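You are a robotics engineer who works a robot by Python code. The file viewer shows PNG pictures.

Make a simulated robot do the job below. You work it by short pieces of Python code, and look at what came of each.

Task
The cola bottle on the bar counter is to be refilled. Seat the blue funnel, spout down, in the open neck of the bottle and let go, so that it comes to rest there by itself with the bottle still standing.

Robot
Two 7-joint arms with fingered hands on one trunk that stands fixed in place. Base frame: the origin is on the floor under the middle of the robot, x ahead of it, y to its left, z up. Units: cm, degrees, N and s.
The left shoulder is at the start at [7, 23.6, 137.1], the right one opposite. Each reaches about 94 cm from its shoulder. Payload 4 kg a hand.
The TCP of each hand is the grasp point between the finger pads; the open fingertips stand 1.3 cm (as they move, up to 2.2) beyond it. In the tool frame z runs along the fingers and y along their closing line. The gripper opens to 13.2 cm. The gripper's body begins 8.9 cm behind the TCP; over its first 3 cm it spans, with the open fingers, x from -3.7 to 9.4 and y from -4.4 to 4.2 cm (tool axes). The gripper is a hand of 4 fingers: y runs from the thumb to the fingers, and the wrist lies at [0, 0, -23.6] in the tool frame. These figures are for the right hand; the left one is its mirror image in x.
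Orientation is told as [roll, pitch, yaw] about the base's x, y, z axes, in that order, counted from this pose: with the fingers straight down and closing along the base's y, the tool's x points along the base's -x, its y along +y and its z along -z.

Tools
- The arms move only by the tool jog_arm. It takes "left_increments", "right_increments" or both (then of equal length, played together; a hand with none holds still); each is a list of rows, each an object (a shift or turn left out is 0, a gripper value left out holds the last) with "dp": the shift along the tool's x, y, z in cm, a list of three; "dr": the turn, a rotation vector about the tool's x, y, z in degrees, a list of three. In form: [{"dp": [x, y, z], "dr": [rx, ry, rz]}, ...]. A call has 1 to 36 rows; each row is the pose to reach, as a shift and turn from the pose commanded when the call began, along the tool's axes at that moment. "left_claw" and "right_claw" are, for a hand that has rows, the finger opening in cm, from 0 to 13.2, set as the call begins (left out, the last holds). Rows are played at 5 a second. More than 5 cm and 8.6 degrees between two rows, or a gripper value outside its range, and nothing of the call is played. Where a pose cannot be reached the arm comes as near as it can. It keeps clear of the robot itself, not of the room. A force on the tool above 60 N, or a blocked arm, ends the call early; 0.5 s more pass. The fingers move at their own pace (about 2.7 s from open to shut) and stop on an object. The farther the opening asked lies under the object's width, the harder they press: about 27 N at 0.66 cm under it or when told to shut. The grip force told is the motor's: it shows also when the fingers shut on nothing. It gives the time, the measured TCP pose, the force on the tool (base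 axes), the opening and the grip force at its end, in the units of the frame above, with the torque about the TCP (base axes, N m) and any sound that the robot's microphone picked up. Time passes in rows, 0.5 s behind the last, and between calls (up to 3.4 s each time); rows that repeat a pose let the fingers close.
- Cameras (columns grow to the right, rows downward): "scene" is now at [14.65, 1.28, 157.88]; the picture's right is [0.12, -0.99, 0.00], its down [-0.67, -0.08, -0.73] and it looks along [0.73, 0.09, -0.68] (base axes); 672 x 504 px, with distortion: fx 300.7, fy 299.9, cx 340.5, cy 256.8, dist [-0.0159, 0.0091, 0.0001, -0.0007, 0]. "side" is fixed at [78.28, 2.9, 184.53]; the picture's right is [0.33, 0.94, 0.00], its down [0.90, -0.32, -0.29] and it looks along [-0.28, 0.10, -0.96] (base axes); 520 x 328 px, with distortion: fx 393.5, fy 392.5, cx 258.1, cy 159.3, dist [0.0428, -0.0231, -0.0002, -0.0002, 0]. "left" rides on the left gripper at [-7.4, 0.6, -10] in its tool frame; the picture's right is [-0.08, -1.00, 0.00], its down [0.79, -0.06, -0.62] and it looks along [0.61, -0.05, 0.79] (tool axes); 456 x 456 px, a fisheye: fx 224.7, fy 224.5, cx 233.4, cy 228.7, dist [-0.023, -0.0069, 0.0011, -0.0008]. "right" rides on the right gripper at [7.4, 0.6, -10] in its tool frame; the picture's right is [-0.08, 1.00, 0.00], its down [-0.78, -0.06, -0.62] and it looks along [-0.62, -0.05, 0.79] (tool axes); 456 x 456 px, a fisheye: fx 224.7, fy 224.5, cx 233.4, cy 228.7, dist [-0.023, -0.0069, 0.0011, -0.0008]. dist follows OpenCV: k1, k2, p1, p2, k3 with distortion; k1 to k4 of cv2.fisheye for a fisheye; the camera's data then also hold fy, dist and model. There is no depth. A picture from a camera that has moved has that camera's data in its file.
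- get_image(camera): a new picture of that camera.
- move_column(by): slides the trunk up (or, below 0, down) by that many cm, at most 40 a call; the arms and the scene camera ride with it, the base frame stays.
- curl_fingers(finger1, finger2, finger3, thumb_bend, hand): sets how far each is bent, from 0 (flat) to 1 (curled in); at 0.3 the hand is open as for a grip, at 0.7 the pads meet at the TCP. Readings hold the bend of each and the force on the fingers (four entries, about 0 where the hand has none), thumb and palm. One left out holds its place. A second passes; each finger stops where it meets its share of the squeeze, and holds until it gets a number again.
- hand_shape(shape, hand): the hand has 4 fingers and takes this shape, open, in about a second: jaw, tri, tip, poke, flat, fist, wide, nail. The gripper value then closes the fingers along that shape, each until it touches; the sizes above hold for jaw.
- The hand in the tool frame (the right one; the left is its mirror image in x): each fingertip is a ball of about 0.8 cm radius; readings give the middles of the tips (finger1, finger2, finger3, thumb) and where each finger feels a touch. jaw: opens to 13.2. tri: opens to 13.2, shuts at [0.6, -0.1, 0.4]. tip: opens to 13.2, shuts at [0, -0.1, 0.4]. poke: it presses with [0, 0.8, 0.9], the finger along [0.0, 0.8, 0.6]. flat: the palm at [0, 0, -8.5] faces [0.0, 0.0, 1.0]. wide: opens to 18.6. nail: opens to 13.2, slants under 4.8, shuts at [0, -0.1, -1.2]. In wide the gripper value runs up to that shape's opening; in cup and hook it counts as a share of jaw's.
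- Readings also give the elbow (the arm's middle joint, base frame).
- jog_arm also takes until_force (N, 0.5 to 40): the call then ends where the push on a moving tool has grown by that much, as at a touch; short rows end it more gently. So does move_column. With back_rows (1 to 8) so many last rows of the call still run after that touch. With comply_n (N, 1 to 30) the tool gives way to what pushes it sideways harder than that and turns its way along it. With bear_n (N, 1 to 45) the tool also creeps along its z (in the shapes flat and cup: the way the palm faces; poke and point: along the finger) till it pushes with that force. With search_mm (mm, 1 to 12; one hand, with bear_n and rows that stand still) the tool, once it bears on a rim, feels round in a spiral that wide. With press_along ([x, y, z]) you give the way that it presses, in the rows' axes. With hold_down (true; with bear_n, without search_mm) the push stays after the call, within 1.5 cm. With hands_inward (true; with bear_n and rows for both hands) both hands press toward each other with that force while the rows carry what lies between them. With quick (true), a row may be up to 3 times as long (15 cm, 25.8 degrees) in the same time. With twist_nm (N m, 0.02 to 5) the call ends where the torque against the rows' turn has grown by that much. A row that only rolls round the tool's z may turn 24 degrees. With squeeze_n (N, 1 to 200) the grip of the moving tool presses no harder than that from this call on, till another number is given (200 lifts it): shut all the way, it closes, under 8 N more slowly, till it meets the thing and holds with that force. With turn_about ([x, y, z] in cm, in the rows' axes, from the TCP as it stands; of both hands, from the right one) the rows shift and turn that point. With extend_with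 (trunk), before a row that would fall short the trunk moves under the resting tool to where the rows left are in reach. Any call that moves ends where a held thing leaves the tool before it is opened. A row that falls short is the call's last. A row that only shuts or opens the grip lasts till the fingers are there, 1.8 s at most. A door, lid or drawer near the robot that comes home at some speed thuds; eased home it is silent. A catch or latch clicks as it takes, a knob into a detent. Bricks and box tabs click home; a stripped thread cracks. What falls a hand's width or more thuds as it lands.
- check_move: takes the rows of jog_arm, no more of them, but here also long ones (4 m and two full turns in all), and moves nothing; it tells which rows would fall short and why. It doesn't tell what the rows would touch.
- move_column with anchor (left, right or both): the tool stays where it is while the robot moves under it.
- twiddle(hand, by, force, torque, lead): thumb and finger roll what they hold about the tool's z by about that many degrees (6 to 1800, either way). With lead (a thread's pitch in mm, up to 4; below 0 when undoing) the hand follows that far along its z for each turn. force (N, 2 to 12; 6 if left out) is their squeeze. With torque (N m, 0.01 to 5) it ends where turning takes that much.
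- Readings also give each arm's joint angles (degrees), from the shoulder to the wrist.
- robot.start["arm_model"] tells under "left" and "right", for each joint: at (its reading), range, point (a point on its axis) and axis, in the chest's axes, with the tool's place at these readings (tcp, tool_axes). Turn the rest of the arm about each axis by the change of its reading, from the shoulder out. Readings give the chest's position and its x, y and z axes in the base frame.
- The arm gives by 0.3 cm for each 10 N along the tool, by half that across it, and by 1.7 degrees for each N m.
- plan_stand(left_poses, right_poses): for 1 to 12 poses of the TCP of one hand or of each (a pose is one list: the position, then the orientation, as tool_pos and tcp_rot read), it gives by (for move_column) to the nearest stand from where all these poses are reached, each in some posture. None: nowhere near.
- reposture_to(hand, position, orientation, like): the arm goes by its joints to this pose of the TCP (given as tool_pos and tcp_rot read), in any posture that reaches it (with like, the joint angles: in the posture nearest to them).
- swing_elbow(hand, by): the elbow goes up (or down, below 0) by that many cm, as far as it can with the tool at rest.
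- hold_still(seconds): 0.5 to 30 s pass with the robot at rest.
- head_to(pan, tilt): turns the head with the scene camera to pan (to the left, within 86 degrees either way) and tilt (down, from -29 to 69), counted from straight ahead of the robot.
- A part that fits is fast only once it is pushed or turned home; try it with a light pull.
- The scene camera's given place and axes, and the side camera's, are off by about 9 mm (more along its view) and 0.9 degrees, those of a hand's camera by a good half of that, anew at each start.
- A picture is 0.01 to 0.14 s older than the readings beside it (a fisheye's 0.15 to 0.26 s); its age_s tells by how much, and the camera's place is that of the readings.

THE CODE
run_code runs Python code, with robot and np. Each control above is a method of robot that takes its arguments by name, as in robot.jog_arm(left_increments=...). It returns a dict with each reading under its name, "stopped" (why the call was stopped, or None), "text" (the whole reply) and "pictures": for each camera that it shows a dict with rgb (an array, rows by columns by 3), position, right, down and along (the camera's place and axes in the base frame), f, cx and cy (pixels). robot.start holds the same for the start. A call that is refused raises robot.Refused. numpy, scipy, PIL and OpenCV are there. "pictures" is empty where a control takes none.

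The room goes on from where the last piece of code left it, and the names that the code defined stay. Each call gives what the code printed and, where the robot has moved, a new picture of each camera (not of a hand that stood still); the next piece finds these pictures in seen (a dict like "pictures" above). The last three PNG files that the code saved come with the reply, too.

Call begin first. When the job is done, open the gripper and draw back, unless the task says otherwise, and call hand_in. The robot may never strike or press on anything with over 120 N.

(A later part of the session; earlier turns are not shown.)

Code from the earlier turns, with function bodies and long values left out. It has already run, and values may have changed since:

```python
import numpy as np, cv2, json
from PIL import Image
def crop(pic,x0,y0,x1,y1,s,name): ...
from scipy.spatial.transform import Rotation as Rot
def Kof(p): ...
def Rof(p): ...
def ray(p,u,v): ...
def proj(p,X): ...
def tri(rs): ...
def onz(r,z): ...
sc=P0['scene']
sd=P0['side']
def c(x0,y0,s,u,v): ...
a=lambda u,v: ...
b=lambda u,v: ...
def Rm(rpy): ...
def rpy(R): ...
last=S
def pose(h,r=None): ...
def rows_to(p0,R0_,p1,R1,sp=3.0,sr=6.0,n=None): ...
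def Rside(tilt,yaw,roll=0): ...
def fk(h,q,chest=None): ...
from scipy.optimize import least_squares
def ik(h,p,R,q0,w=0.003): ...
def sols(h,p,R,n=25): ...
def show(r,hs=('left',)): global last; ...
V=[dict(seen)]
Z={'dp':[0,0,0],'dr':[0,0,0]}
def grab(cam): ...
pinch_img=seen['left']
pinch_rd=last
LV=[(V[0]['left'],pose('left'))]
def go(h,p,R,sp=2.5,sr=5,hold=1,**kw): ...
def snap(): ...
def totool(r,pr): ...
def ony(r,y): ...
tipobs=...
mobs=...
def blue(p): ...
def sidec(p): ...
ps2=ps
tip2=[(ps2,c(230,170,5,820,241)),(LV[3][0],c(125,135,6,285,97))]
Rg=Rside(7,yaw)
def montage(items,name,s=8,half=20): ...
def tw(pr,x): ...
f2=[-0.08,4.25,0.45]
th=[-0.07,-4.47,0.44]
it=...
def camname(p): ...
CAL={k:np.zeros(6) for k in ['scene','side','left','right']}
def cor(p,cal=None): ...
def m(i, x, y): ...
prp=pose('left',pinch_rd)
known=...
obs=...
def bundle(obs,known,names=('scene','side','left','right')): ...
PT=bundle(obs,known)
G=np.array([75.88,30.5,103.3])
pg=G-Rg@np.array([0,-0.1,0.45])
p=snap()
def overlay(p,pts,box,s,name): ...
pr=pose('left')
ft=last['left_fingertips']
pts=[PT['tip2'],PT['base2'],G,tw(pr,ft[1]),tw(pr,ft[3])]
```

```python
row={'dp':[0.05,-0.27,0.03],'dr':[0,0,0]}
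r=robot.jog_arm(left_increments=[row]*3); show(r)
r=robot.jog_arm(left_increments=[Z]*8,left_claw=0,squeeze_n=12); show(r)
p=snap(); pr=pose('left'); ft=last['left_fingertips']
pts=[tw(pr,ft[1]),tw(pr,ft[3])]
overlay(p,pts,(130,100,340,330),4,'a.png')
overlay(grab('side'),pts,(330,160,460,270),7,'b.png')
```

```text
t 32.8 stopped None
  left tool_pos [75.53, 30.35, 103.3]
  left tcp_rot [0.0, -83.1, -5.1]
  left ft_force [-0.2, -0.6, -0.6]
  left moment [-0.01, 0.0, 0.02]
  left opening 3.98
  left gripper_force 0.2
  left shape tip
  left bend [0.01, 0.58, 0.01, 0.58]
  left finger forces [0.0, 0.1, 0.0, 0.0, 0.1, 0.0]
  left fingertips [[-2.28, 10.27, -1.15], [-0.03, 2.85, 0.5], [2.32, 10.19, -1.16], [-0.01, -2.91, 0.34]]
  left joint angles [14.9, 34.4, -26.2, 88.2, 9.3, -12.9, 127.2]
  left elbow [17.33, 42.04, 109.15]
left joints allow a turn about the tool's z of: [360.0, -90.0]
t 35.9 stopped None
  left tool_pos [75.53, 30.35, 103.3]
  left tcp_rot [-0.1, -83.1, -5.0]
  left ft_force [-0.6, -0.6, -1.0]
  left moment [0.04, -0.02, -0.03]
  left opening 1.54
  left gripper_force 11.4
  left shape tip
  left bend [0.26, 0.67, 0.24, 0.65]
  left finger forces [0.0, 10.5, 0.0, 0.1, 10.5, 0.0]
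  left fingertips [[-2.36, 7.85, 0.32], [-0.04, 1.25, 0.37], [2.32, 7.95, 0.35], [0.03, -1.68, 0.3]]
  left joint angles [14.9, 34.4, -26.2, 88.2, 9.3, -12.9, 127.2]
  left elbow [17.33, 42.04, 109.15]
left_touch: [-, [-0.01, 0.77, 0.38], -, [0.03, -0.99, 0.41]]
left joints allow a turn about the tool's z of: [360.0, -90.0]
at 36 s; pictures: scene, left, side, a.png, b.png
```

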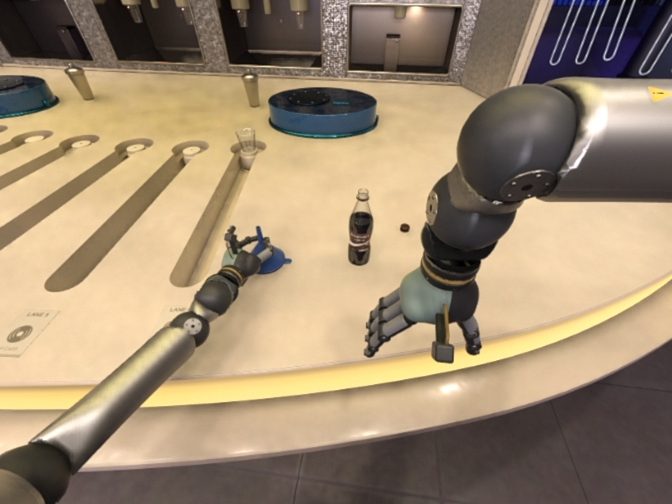

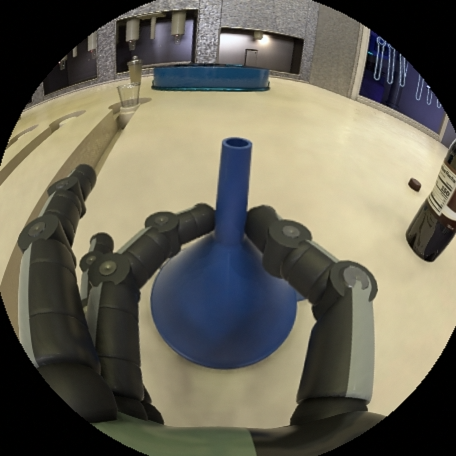

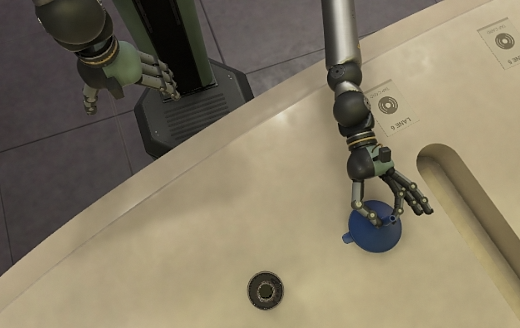

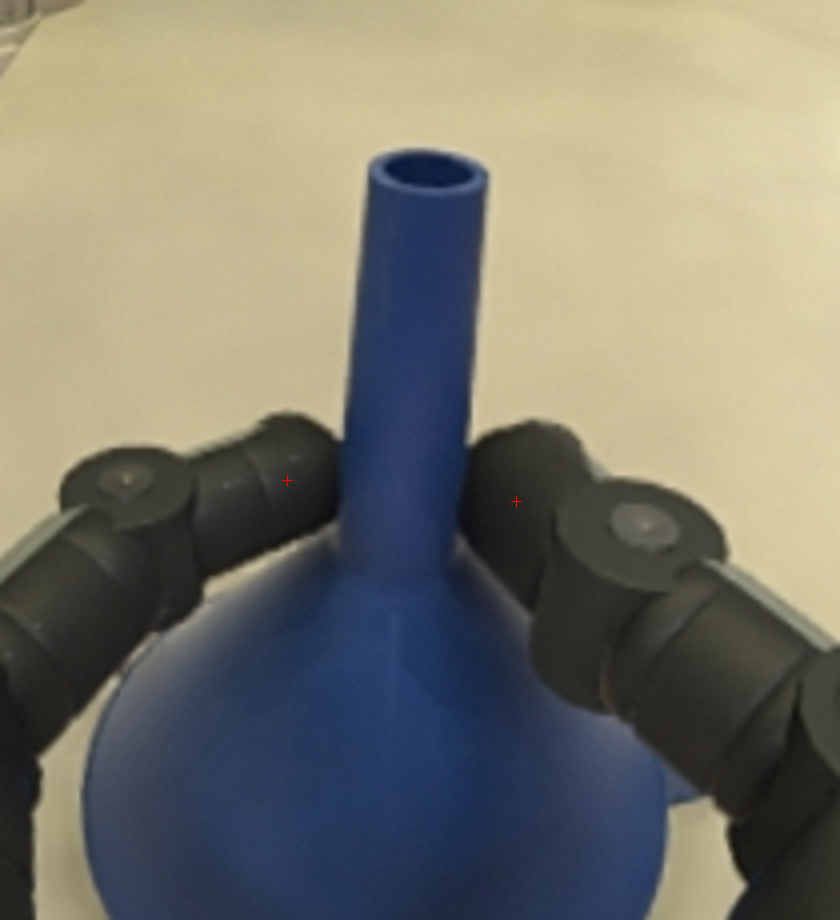

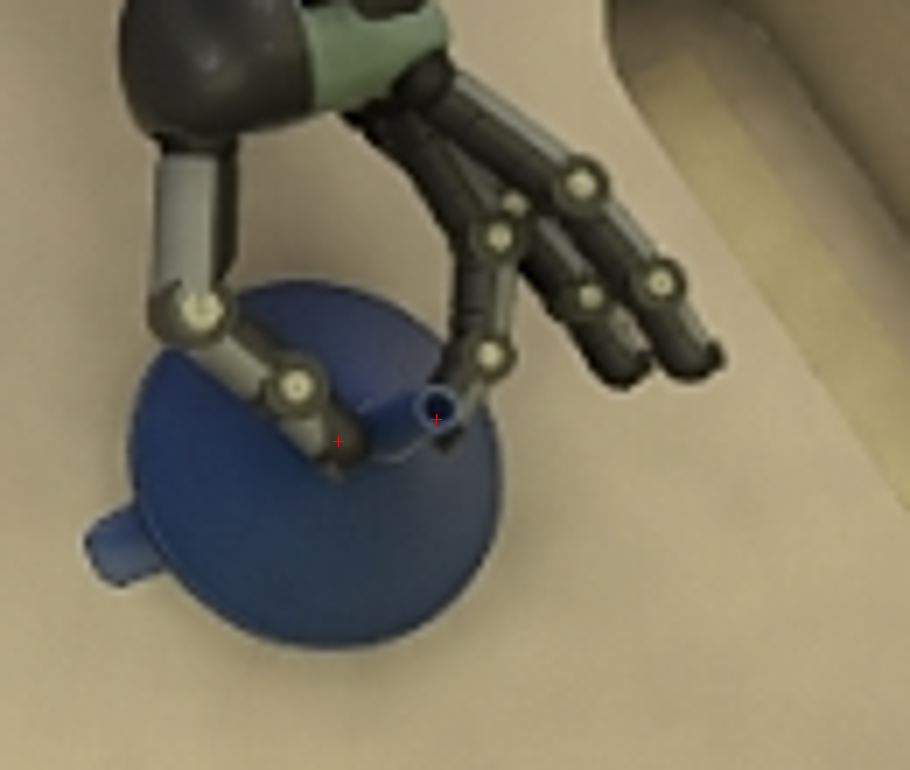

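```python
grip_img=LV[-1][0]; grip_pr=pose('left')
p0,R_=pose('left')
r=go('left',p0+[0,0,4],R_,sp=0.7)
p=snap(); pr=pose('left'); ft=last['left_fingertips']
pts=[tw(pr,ft[1]),tw(pr,ft[3])]
overlay(p,pts,(130,100,340,380),3,'a.png')
def fm(p):
    mk=blue(p); mk[:120]=0; mk[:,340:]=0; ys,xs=np.nonzero(mk); return round(xs.mean(),1),round(ys.mean(),1),len(xs),ys.min(),ys.max()
print(fm(grip_img),fm(p))
```

```text
t 38.2 stopped None
  left tool_pos [75.4, 30.4, 107.21]
  left tcp_rot [-0.1, -83.1, -5.0]
  left ft_force [0.6, -0.3, -0.2]
  left moment [-0.01, -0.03, 0.01]
  left opening 1.48
  left gripper_force 12.1
  left shape tip
  left bend [0.27, 0.67, 0.26, 0.65]
  left finger forces [0.1, 10.1, 0.0, 0.0, 10.1, 0.0]
  left fingertips [[-2.36, 7.85, 0.32], [0.03, 1.29, 0.55], [2.19, 7.81, 0.33], [0.03, -1.68, 0.3]]
  left joint angles [15.3, 36.2, -24.0, 93.7, 6.6, -18.1, 128.3]
  left elbow [17.52, 43.02, 110.02]
left_touch: [-, [-0.05, 0.86, 0.4], -, [-0.01, -1.01, 0.37]]
left joints allow a turn about the tool's z of: [360.0, -90.0]
(np.float64(225.9), np.float64(285.9), 16064, np.int64(138), np.int64(367)) (np.float64(225.2), np.float64(285.8), 16155, np.int64(138), np.int64(367))
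at 39 s; pictures: scene, left, side, a.png
```

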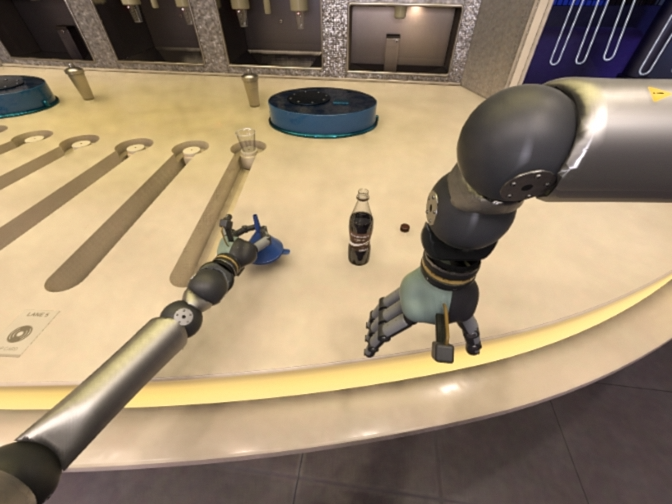

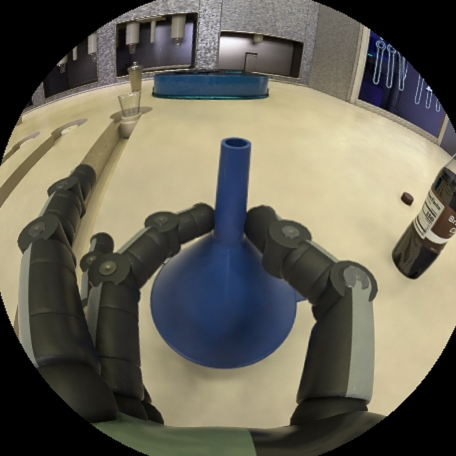

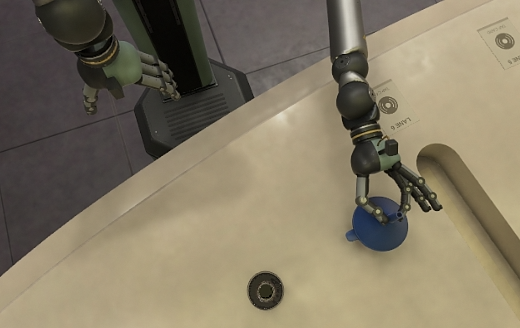

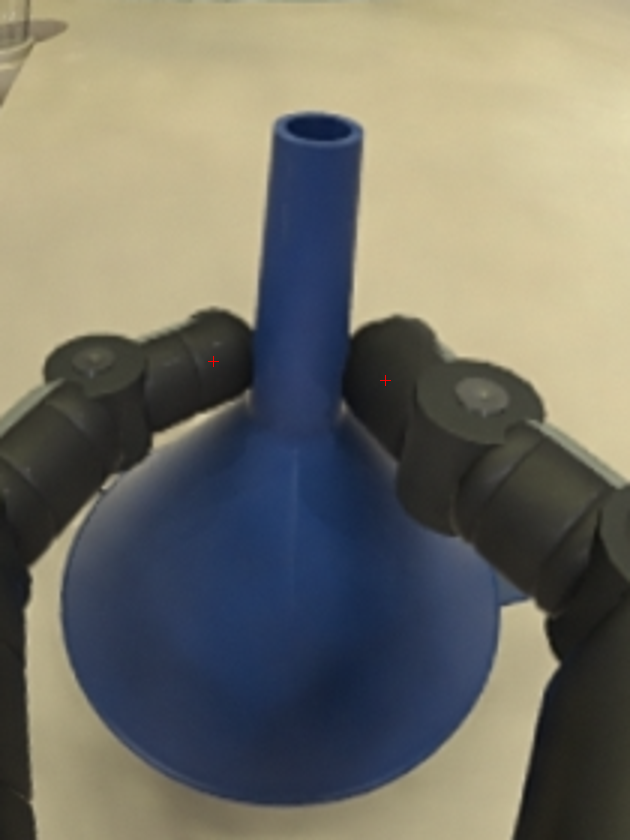

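```python
r=go('left',[75,30,116],Rside(0,-8),sp=1.0,sr=2)
p0,R_=pose('left')
rw=rows_to(p0,R_,p0,Rside(0,-8,90),sr=4)
print(robot.check_move(left_increments=rw)['text'])
r=go('left',[75,30,116],Rside(0,-8,90),sr=4)
p=snap(); print(fm(grip_img),fm(p))
```

```text
t 41.4 stopped None
  left tool_pos [74.93, 29.95, 116.2]
  left tcp_rot [14.2, -89.9, -21.8]
  left ft_force [-0.2, -0.2, 0.4]
  left moment [0.01, 0.01, 0.01]
  left opening 1.48
  left gripper_force 12.4
  left shape tip
  left bend [0.27, 0.67, 0.26, 0.65]
  left finger forces [0.0, 10.1, 0.1, 0.0, 10.1, 0.1]
  left fingertips [[-2.36, 7.85, 0.32], [0.03, 1.29, 0.55], [2.19, 7.81, 0.33], [0.03, -1.68, 0.3]]
  left joint angles [16.6, 39.9, -21.4, 101.2, 5.1, -18.6, 131.0]
  left elbow [17.8, 45.03, 111.49]
left_touch: [-, [-0.11, 0.75, 0.36], -, [-0.05, -1.02, 0.42]]
left joints allow a turn about the tool's z of: [330.0, -80.0]
every row is in reach
left fingertips at the last pose, as now bent (base frame): [[75.0, 27.5, 123.9], [75.5, 29.8, 117.4], [75.8, 32.1, 123.9], [75.3, 29.8, 114.4]]
t 46.3 stopped None
  left tool_pos [75.2, 29.85, 115.92]
  left tcp_rot [89.9, 0.1, -98.2]
  left ft_force [0.1, -0.8, -1.4]
  left moment [-0.06, -0.02, 0.0]
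  left opening 1.42
  left gripper_force 11.8
  left shape tip
  left bend [0.27, 0.67, 0.26, 0.65]
  left finger forces [0.0, 9.3, 0.1, 0.0, 9.5, 0.1]
  left fingertips [[-2.36, 7.85, 0.32], [0.0, 1.32, 0.45], [2.19, 7.81, 0.33], [-0.07, -1.6, 0.32]]
  left joint angles [28.0, 52.3, -44.1, 100.2, 17.5, -19.6, 53.5]
  left elbow [20.03, 49.97, 117.95]
left_touch: [-, [0.02, 0.78, 0.39], -, [-0.04, -0.92, 0.43]]
left joints allow a turn about the tool's z of: [240.0, -170.0]
(np.float64(225.9), np.float64(285.9), 16064, np.int64(138), np.int64(367)) (np.float64(223.2), np.float64(271.1), 14091, np.int64(120), np.int64(367))
at 47 s; pictures: scene, left, side
```

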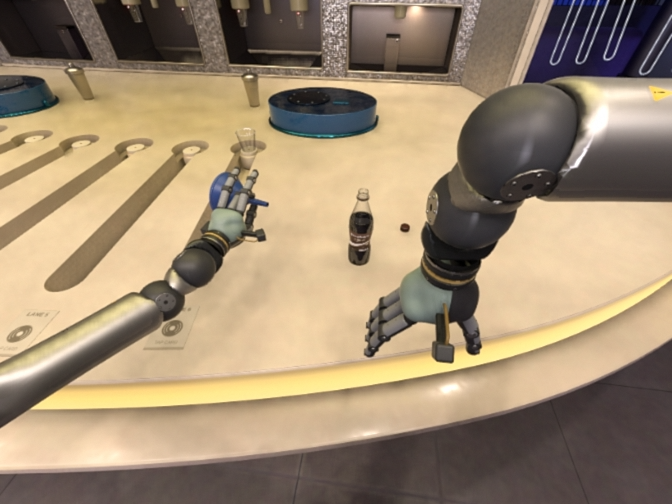

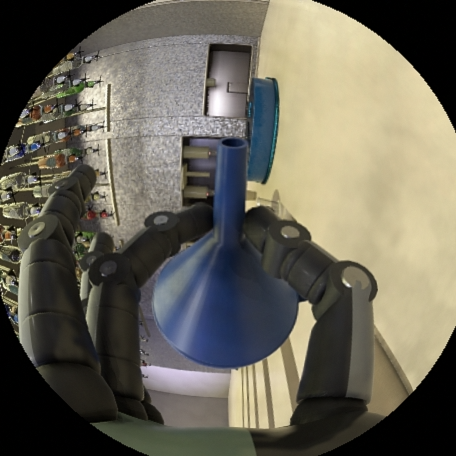

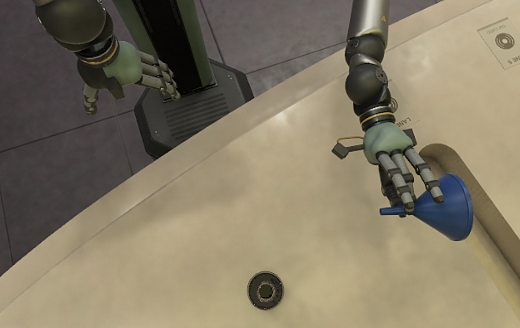

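```python
r=go('left',[75,30,118],Rside(0,-8,180),sr=4)
r=go('left',[76,25,126],Rside(-7,-15,180),sp=1.0,sr=2)
p=snap(); print(fm(grip_img),fm(p))
crop(p,0,0,456,456,2,'a.png')
```

```text
t 51.8 stopped None
  left tool_pos [74.94, 30.17, 117.95]
  left tcp_rot [10.0, 89.8, -178.1]
  left ft_force [-0.4, 0.1, -0.4]
  left moment [0.0, 0.02, -0.04]
  left opening 1.44
  left gripper_force 11.8
  left shape tip
  left bend [0.27, 0.67, 0.26, 0.65]
  left finger forces [0.0, 10.1, 0.0, 0.0, 10.0, 0.0]
  left fingertips [[-2.36, 7.85, 0.32], [-0.01, 1.28, 0.45], [2.19, 7.81, 0.33], [-0.07, -1.6, 0.32]]
  left joint angles [41.2, 59.6, -62.0, 102.2, 23.0, -23.3, -27.8]
  left elbow [21.45, 52.18, 122.9]
left_touch: [-, [-0.01, 0.78, 0.47], -, [-0.07, -0.9, 0.37]]
left joints allow a turn about the tool's z of: [150.0, -260.0]
t 54.5 stopped None
  left tool_pos [75.93, 25.01, 126.01]
  left tcp_rot [-179.3, 82.8, -13.9]
  left ft_force [-0.5, 0.3, -0.8]
  left moment [-0.02, 0.02, 0.01]
  left opening 1.44
  left gripper_force 11.9
  left shape tip
  left bend [0.27, 0.67, 0.26, 0.65]
  left finger forces [0.0, 10.0, 0.1, 0.1, 9.9, 0.0]
  left fingertips [[-2.36, 7.85, 0.32], [-0.01, 1.28, 0.45], [2.19, 7.81, 0.33], [-0.07, -1.6, 0.32]]
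  left joint angles [45.9, 56.6, -59.3, 103.6, 20.3, -19.7, -28.8]
  left elbow [23.51, 51.17, 123.44]
left_touch: [-, [0.06, 0.79, 0.43], -, [-0.01, -0.9, 0.45]]
left joints allow a turn about the tool's z of: [150.0, -260.0]
(np.float64(225.9), np.float64(285.9), 16064, np.int64(138), np.int64(367)) (np.float64(197.4), np.float64(253.6), 21899, np.int64(120), np.int64(418))
at 55 s; pictures: scene, left, side, a.png
```

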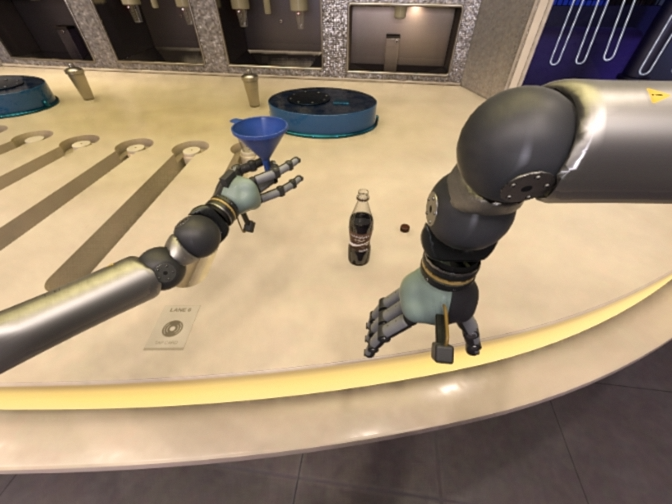

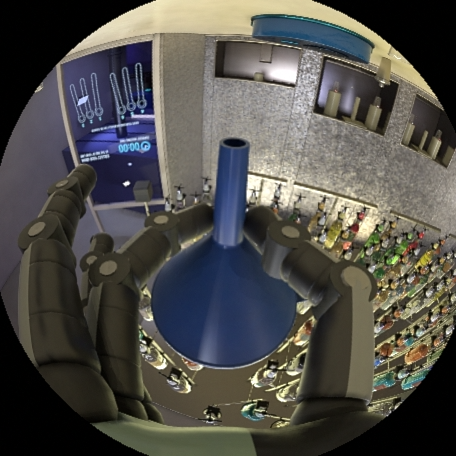

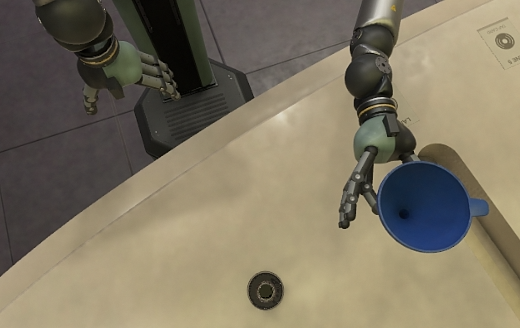

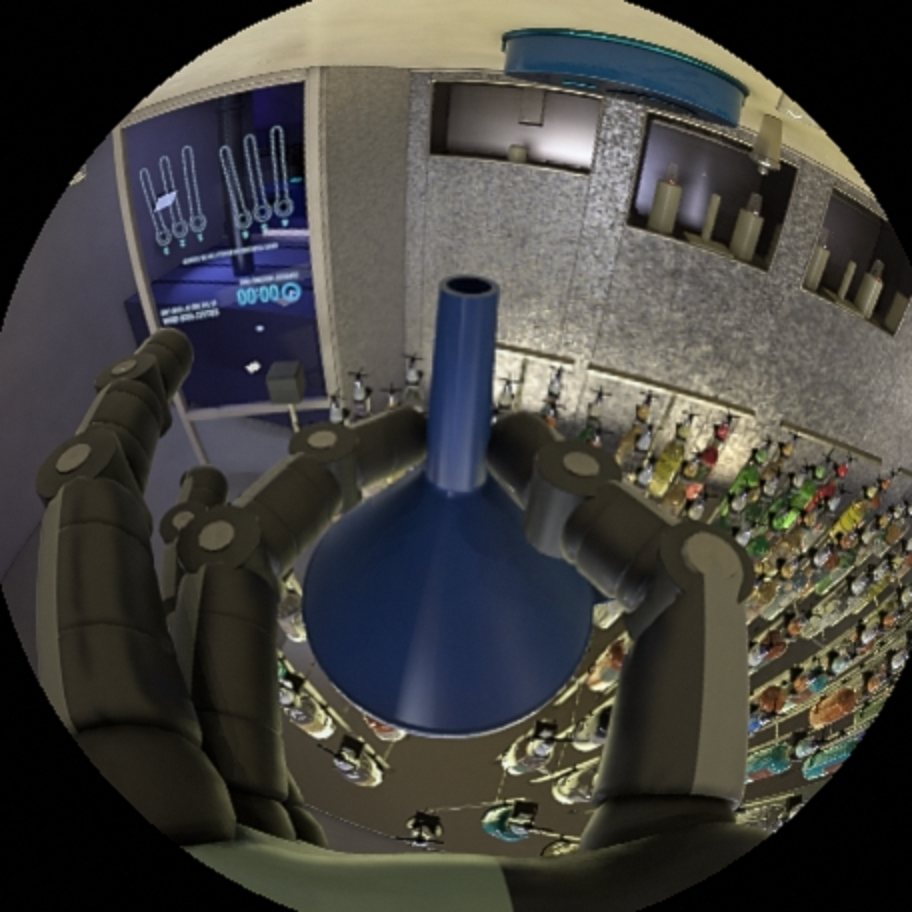

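```python
V.append(dict(seen))
up_g=grip_pr[1].T@np.array([0,0,1.]); print('axis at grip (tool)',up_g)
def tiptool(p,pr,uv,L=4.3):
    o,d=totool(ray(cor(p),*uv),pr); ctr=np.array([0,-0.08,0.4])
    ts=np.linspace(5,14,2000); X=o+ts[:,None]*d
    k=np.argmin(np.abs(X[:,0]-(-L*0.993))); return X[k]
print('at grip',tiptool(grip_img,grip_pr,c(130,100,4,428,171)), grip_pr[1].T@(np.array([75.9,30.25,107.62])-grip_pr[0]))
T=tiptool(LV[-1][0],LV[-1][1],c(0,0,2,469,287)); print('now',T)
Ri=Rside(-7,-22,180)
M=PT['mouth']
tgt=M+[0,0,3.5]-Ri@T; print(tgt)
p0,R_=pose('left'); print(robot.check_move(left_increments=rows_to(p0,R_,tgt,Ri,1.2,2))['text'])
r=go('left',tgt,Ri,sp=1.2,sr=2)
p=snap(); pr=pose('left')
pts=[tw(pr,T),M]
overlay(p,pts,(140,0,330,260),4,'a.png')
overlay(grab('side'),pts,(200,220,330,328),7,'b.png')
overlay(grab('scene'),pts,(310,120,420,240),8,'c.png')
```

```text
axis at grip (tool) [-0.99 -0.   -0.12]
at grip [-4.27 -0.2  -0.13] [-4.33 -0.07 -0.14]
now [-4.27 -0.1   0.48]
[ 79.18   3.19 126.08]
every row is in reach
left fingertips at the last pose, as now bent (base frame): [[76.6, -4.4, 123.9], [79.0, 1.7, 126.2], [76.2, -4.2, 128.4], [79.9, 4.4, 126.1]]
t 59.9 stopped None
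  left tool_pos [79.25, 2.94, 126.11]
  left tcp_rot [178.1, 83.1, -23.9]
  left ft_force [-0.5, -0.2, -0.2]
  left moment [0.01, -0.01, -0.01]
  left opening 1.44
  left gripper_force 12.1
  left shape tip
  left bend [0.27, 0.67, 0.26, 0.65]
  left finger forces [0.0, 9.8, 0.1, 0.1, 10.0, 0.0]
  left fingertips [[-2.36, 7.85, 0.32], [-0.01, 1.28, 0.45], [2.19, 7.81, 0.33], [-0.07, -1.6, 0.32]]
  left joint angles [53.9, 29.5, -65.8, 92.5, 20.6, -26.0, -39.0]
  left elbow [33.15, 37.81, 119.23]
left_touch: [-, [-0.02, 0.89, 0.34], -, [-0.01, -0.92, 0.51]]
left joints allow a turn about the tool's z of: [190.0, -210.0]
at 60 s; pictures: scene, left, side, a.png, b.png, c.png
```

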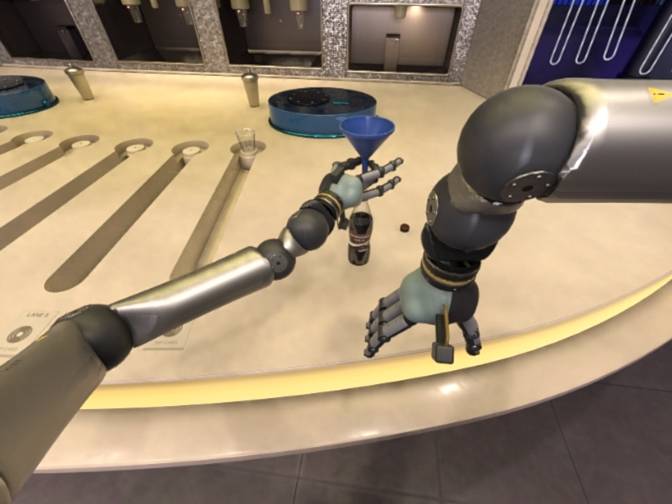

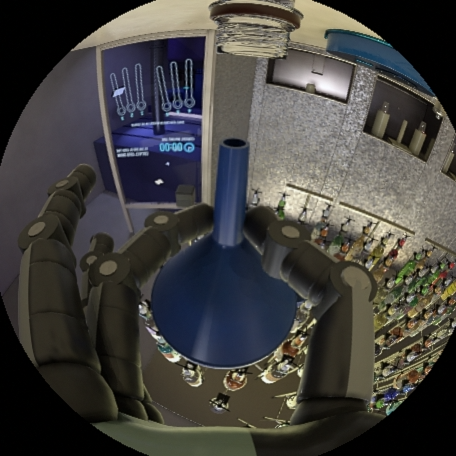

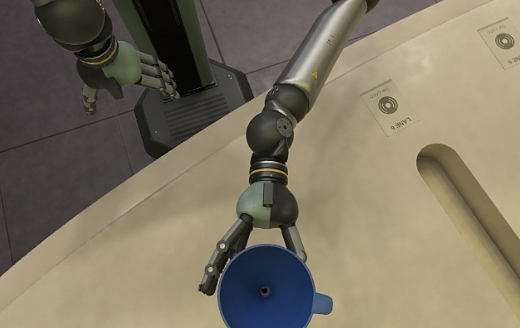

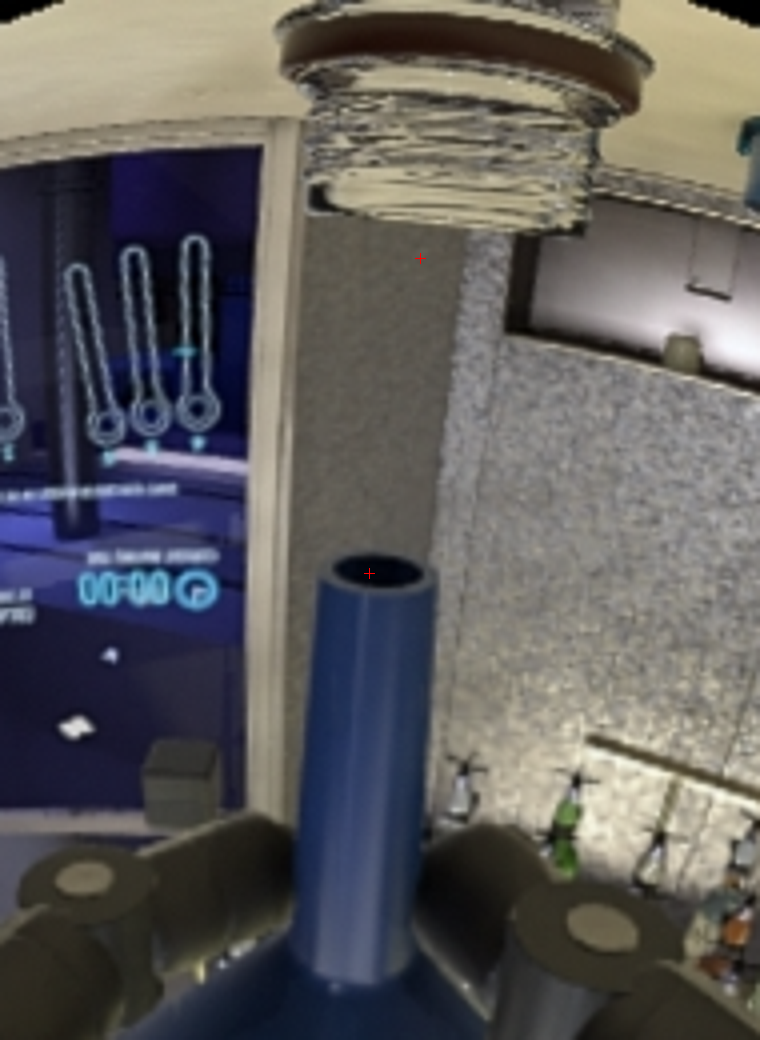

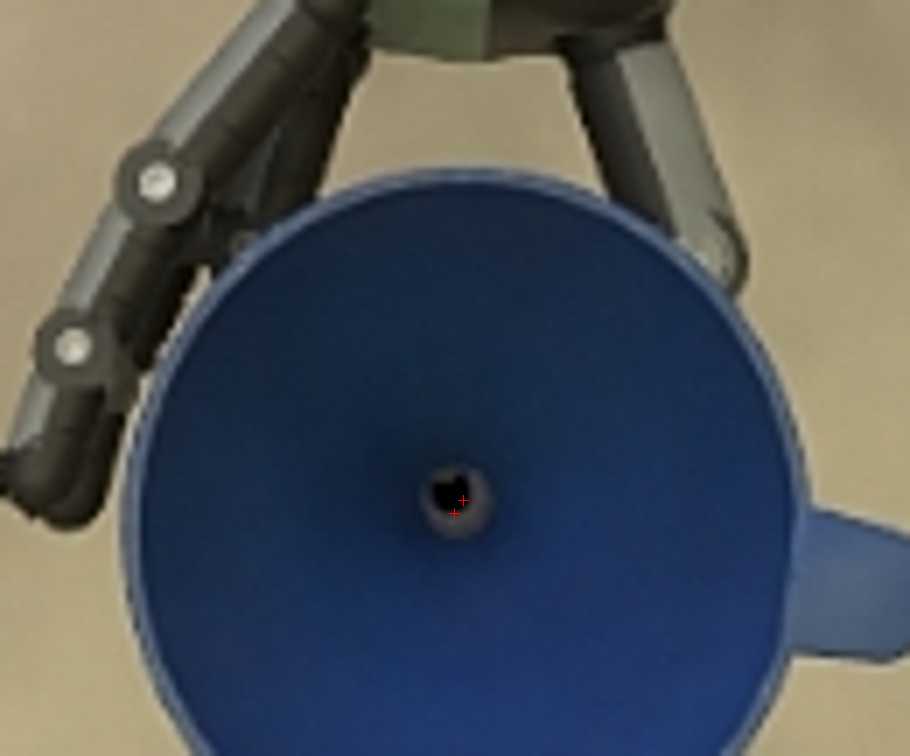

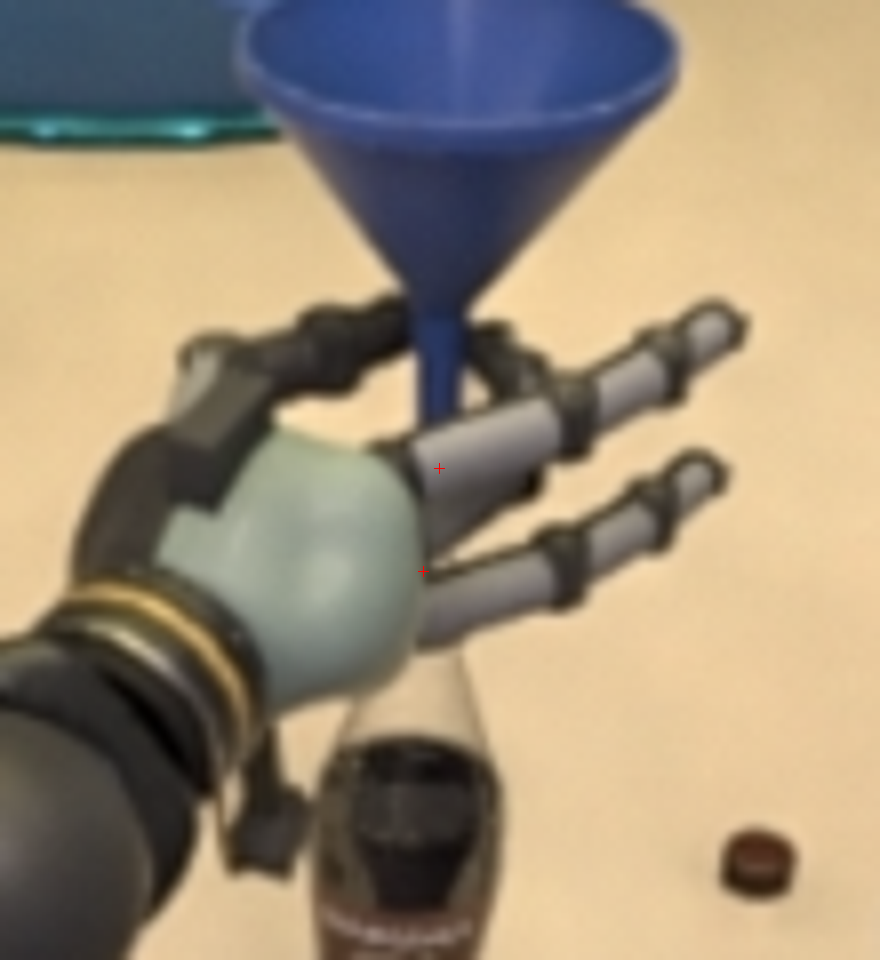

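```python
def snap():
    global last
    robot.hold_still(seconds=0.5); r=robot.get_image(camera='left'); p=r['pictures']['left']
    if 'left_tool_pos' in r: last=r
    LV.append((p,pose('left'))); return p
# camera in the tool frame
cs=[(pr[1].T@(p['position']-pr[0]),pr[1].T@Rof(p)) for p,pr in LV]
for a_,b_ in cs[-6:]: print(a_,b_[:,2].round(3))
cpos=np.median([a_ for a_,b_ in cs],axis=0); cR=Rot.from_matrix([b_ for a_,b_ in cs]).mean().as_matrix()
TC=dict(LV[-1][0]); TC['position']=cpos; TC['right'],TC['down'],TC['along']=cR.T; TC=cor(TC)
print('cam in tool',TC['position'])
def width_pt(uv1,uv2,D):
    o,d1=ray(TC,*uv1); _,d2=ray(TC,*uv2); a=np.arccos(d1@d2); d=(d1+d2)/np.linalg.norm(d1+d2)
    return o+d*(D/2)/np.sin(a/2)
for D in (1.15,1.2,1.25,1.3): print('tip',D,width_pt(c(140,0,4,319,574),c(140,0,4,437,578),D))
for D in (2.4,2.5,2.6): print('mouth',D,width_pt(c(140,0,4,308,210),c(140,0,4,585,233),D))
print('M in tool',pr[1].T@(M-pr[0]))
T=np.array([-4.3,-0.1,-0.12])
p0,R_=pose('left'); tipw=p0+R_@T
R1=R_@Rot.from_euler('z',1.3,degrees=True).as_matrix()
r=go('left',tipw+[0.36,0.24,-2.6]-R1@T,R1,sp=0.6,hold=2)
p=snap(); pr=pose('left'); pts=[tw(pr,T),M]; print(pts)
overlay(p,pts,(160,40,320,260),5,'a.png')
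overlay(grab('side'),pts,(200,220,330,328),7,'b.png')
```

```text
[-7.31  0.56 -9.92] [ 0.61 -0.05  0.79]
[ -7.29   0.56 -10.02] [ 0.61 -0.05  0.79]
[ -7.34   0.54 -10.  ] [ 0.61 -0.05  0.79]
[ -7.36   0.49 -10.15] [ 0.62 -0.05  0.79]
[ -7.51   0.57 -10.04] [ 0.61 -0.05  0.79]
[ -7.56   0.47 -10.16] [ 0.62 -0.05  0.79]
cam in tool [-6.67  0.08 -8.92]
tip 1.15 [-4.29 -0.1  -0.3 ]
tip 1.2 [-4.18 -0.11  0.07]
tip 1.25 [-4.08 -0.12  0.45]
tip 1.3 [-3.97 -0.13  0.82]
mouth 2.4 [-7.93 -0.44 -0.51]
mouth 2.5 [-7.98 -0.46 -0.16]
mouth 2.6 [-8.03 -0.48  0.19]
M in tool [-7.75 -0.34 -0.09]
t 61.9 stopped None
  left tool_pos [79.53, 3.19, 123.43]
  left tcp_rot [-171.2, 82.8, -13.3]
  left ft_force [0.3, -0.1, -0.4]
  left moment [0.02, 0.05, 0.01]
  left opening 1.45
  left gripper_force 11.9
  left shape tip
  left bend [0.27, 0.67, 0.26, 0.65]
  left finger forces [0.0, 10.6, 0.1, 0.1, 10.6, 0.0]
  left fingertips [[-2.36, 7.85, 0.32], [-0.01, 1.28, 0.45], [2.19, 7.81, 0.33], [-0.01, -1.72, 0.34]]
  left joint angles [52.4, 28.9, -67.0, 89.7, 22.9, -22.5, -40.8]
  left elbow [33.03, 37.74, 118.6]
left_touch: [-, [0.07, 0.85, 0.32], -, [-0.03, -1.01, 0.32]]
left joints allow a turn about the tool's z of: [180.0, -210.0]
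[array([ 79.98,   3.2 , 119.15]), array([ 80.14,   2.91, 118.4 ])]
at 62 s; pictures: scene, left, side, a.png, b.png
```

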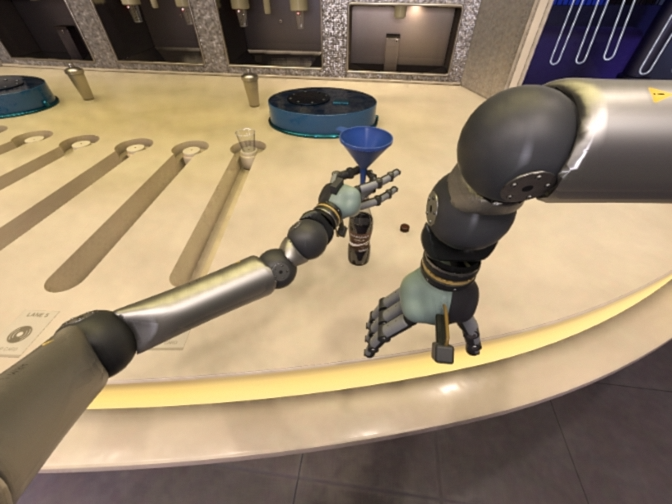

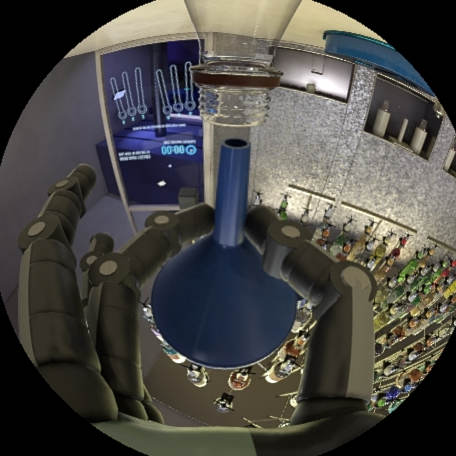

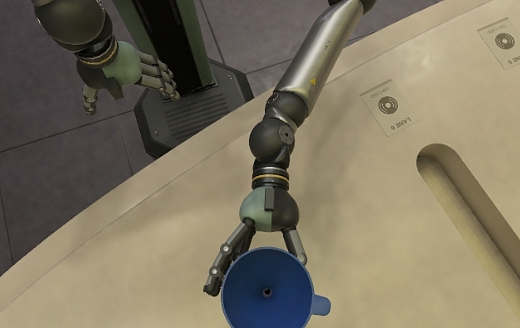

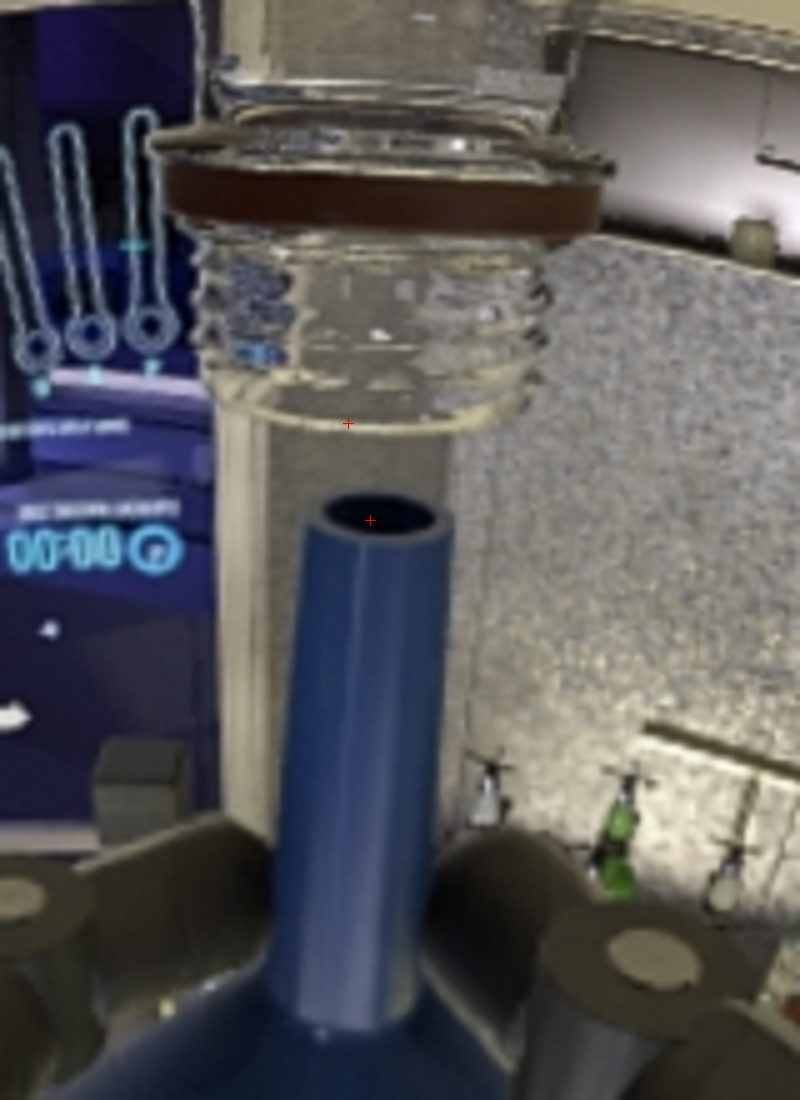

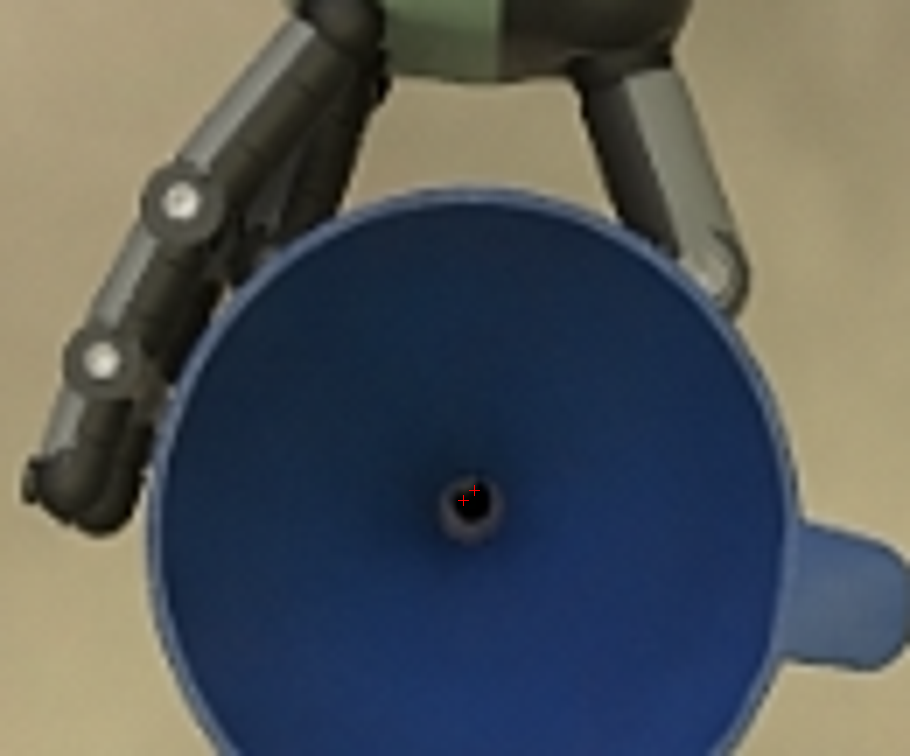

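```python
print('mouth',width_pt(c(160,40,5,212,395),c(160,40,5,528,408),2.5),'tip',width_pt(c(160,40,5,306,517),c(160,40,5,453,522),1.17))
p0,R_=pose('left')
d=R_@np.array([0,0.13,0])+[0.03,0,-2.3]
dp=R_.T@d; n=6
rw=[{'dp':(dp*(i+1)/n).tolist(),'dr':[0,0,0]} for i in range(n)]
r=robot.jog_arm(left_increments=rw,until_force=3); show(r)
p=snap(); pr=pose('left'); pts=[tw(pr,T),M]; print(pts)
overlay(p,pts,(160,40,320,260),5,'a.png')
overlay(grab('side'),pts,(200,220,330,328),7,'b.png')
```

```text
mouth [-5.2  -0.02  0.17] tip [-4.24 -0.16 -0.12]
t 64.1 stopped None
  left tool_pos [79.37, 3.06, 121.17]
  left tcp_rot [-171.1, 82.7, -13.3]
  left ft_force [0.1, -0.2, -0.2]
  left moment [-0.01, 0.02, 0.0]
  left opening 1.45
  left gripper_force 11.8
  left shape tip
  left bend [0.27, 0.67, 0.26, 0.65]
  left finger forces [0.1, 10.5, 0.0, 0.0, 10.6, 0.0]
  left fingertips [[-2.36, 7.85, 0.32], [-0.01, 1.28, 0.45], [2.19, 7.81, 0.33], [-0.01, -1.72, 0.34]]
  left joint angles [50.7, 28.2, -67.8, 87.9, 24.8, -20.2, -41.6]
  left elbow [32.69, 37.35, 117.48]
left_touch: [-, [0.05, 0.85, 0.38], -, [-0.05, -1.03, 0.4]]
left joints allow a turn about the tool's z of: [180.0, -220.0]
[array([ 79.83,   3.07, 116.89]), array([ 80.14,   2.91, 118.4 ])]
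at 65 s; pictures: scene, left, side, a.png, b.png
```

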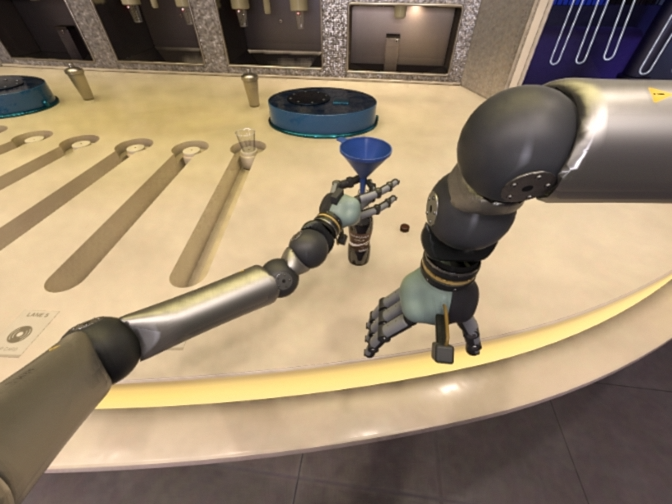

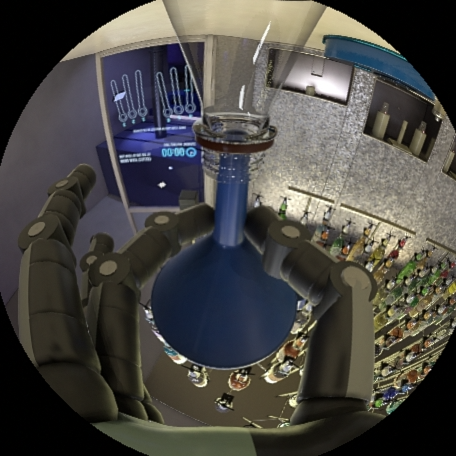

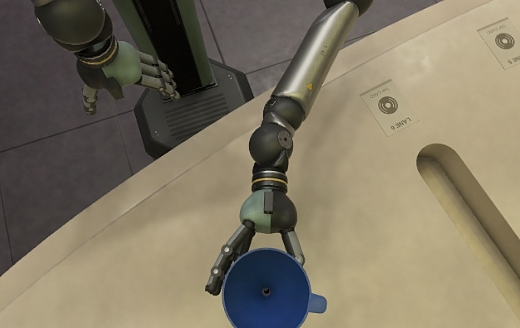

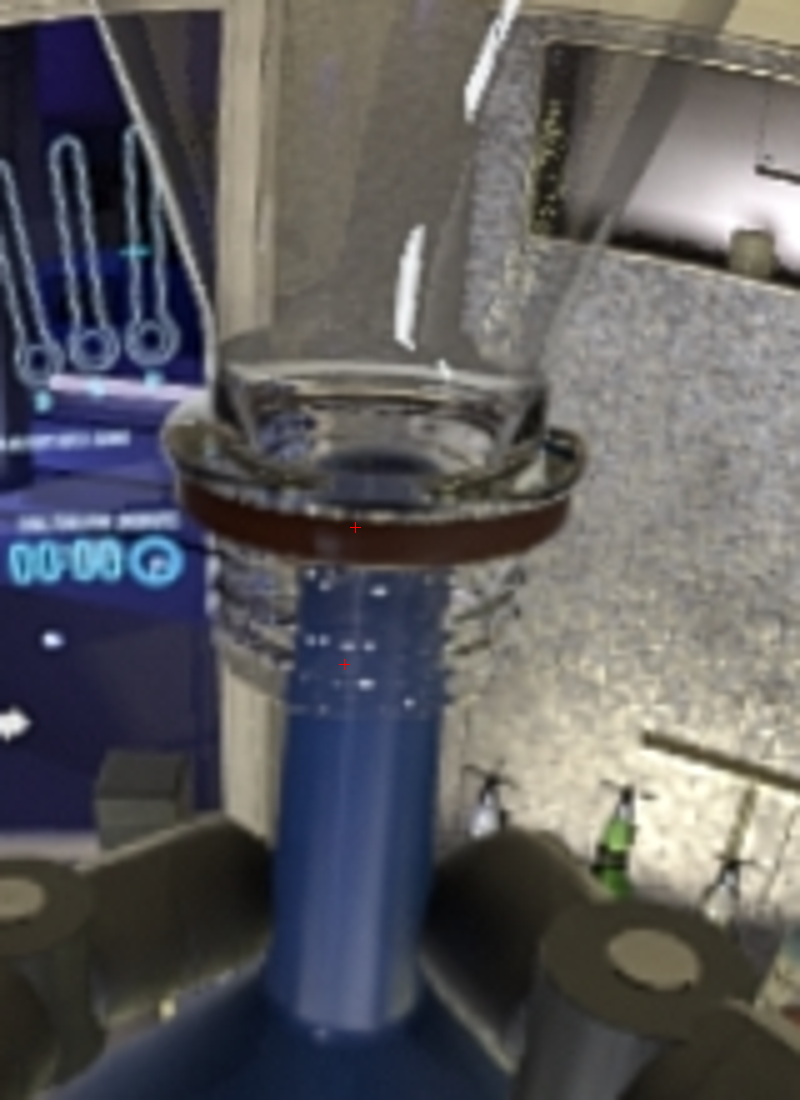

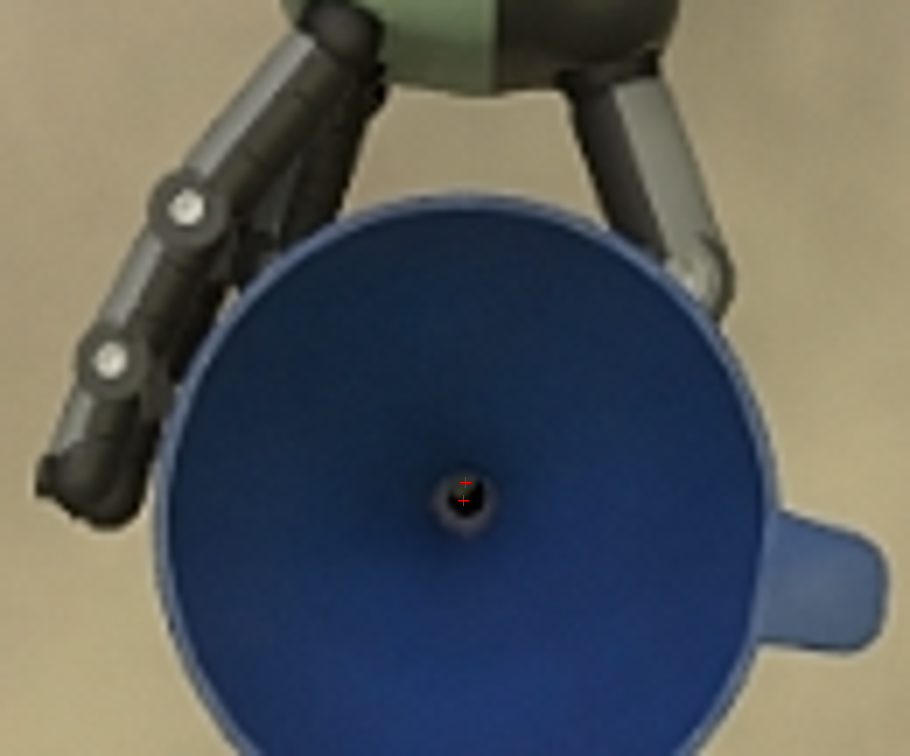

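```python
p0,R_=pose('left')
d=np.array([0.12,-0.04,-1.85])
dp=R_.T@d; n=7
rw=[{'dp':(dp*(i+1)/n).tolist(),'dr':[0,0,0]} for i in range(n)]
r=robot.jog_arm(left_increments=rw,until_force=2.5); show(r)
p=snap(); pr=pose('left'); pts=[tw(pr,T)]; print(pts)
overlay(p,pts,(150,100,320,280),5,'a.png')
overlay(grab('side'),[M],(200,220,330,328),7,'b.png')
overlay(grab('scene'),[M],(310,130,420,275),7,'c.png')
```

```text
t 66.4 stopped None
  left tool_pos [79.5, 3.03, 119.27]
  left tcp_rot [-171.0, 82.9, -13.2]
  left ft_force [-0.1, 1.3, -1.4]
  left moment [0.0, -0.02, -0.01]
  left opening 1.45
  left gripper_force 12.0
  left shape tip
  left bend [0.27, 0.67, 0.26, 0.65]
  left finger forces [0.0, 10.5, 0.1, 0.1, 10.4, 0.0]
  left fingertips [[-2.36, 7.85, 0.32], [-0.01, 1.28, 0.45], [2.19, 7.81, 0.33], [-0.01, -1.72, 0.34]]
  left joint angles [50.6, 27.6, -70.2, 85.5, 26.9, -18.6, -40.9]
  left elbow [32.38, 37.08, 117.45]
left_touch: [-, [0.06, 0.83, 0.42], -, [0.02, -0.95, 0.36]]
left joints allow a turn about the tool's z of: [180.0, -220.0]
[array([ 79.94,   3.05, 114.99])]
at 67 s; pictures: scene, left, side, a.png, b.png, c.png
```

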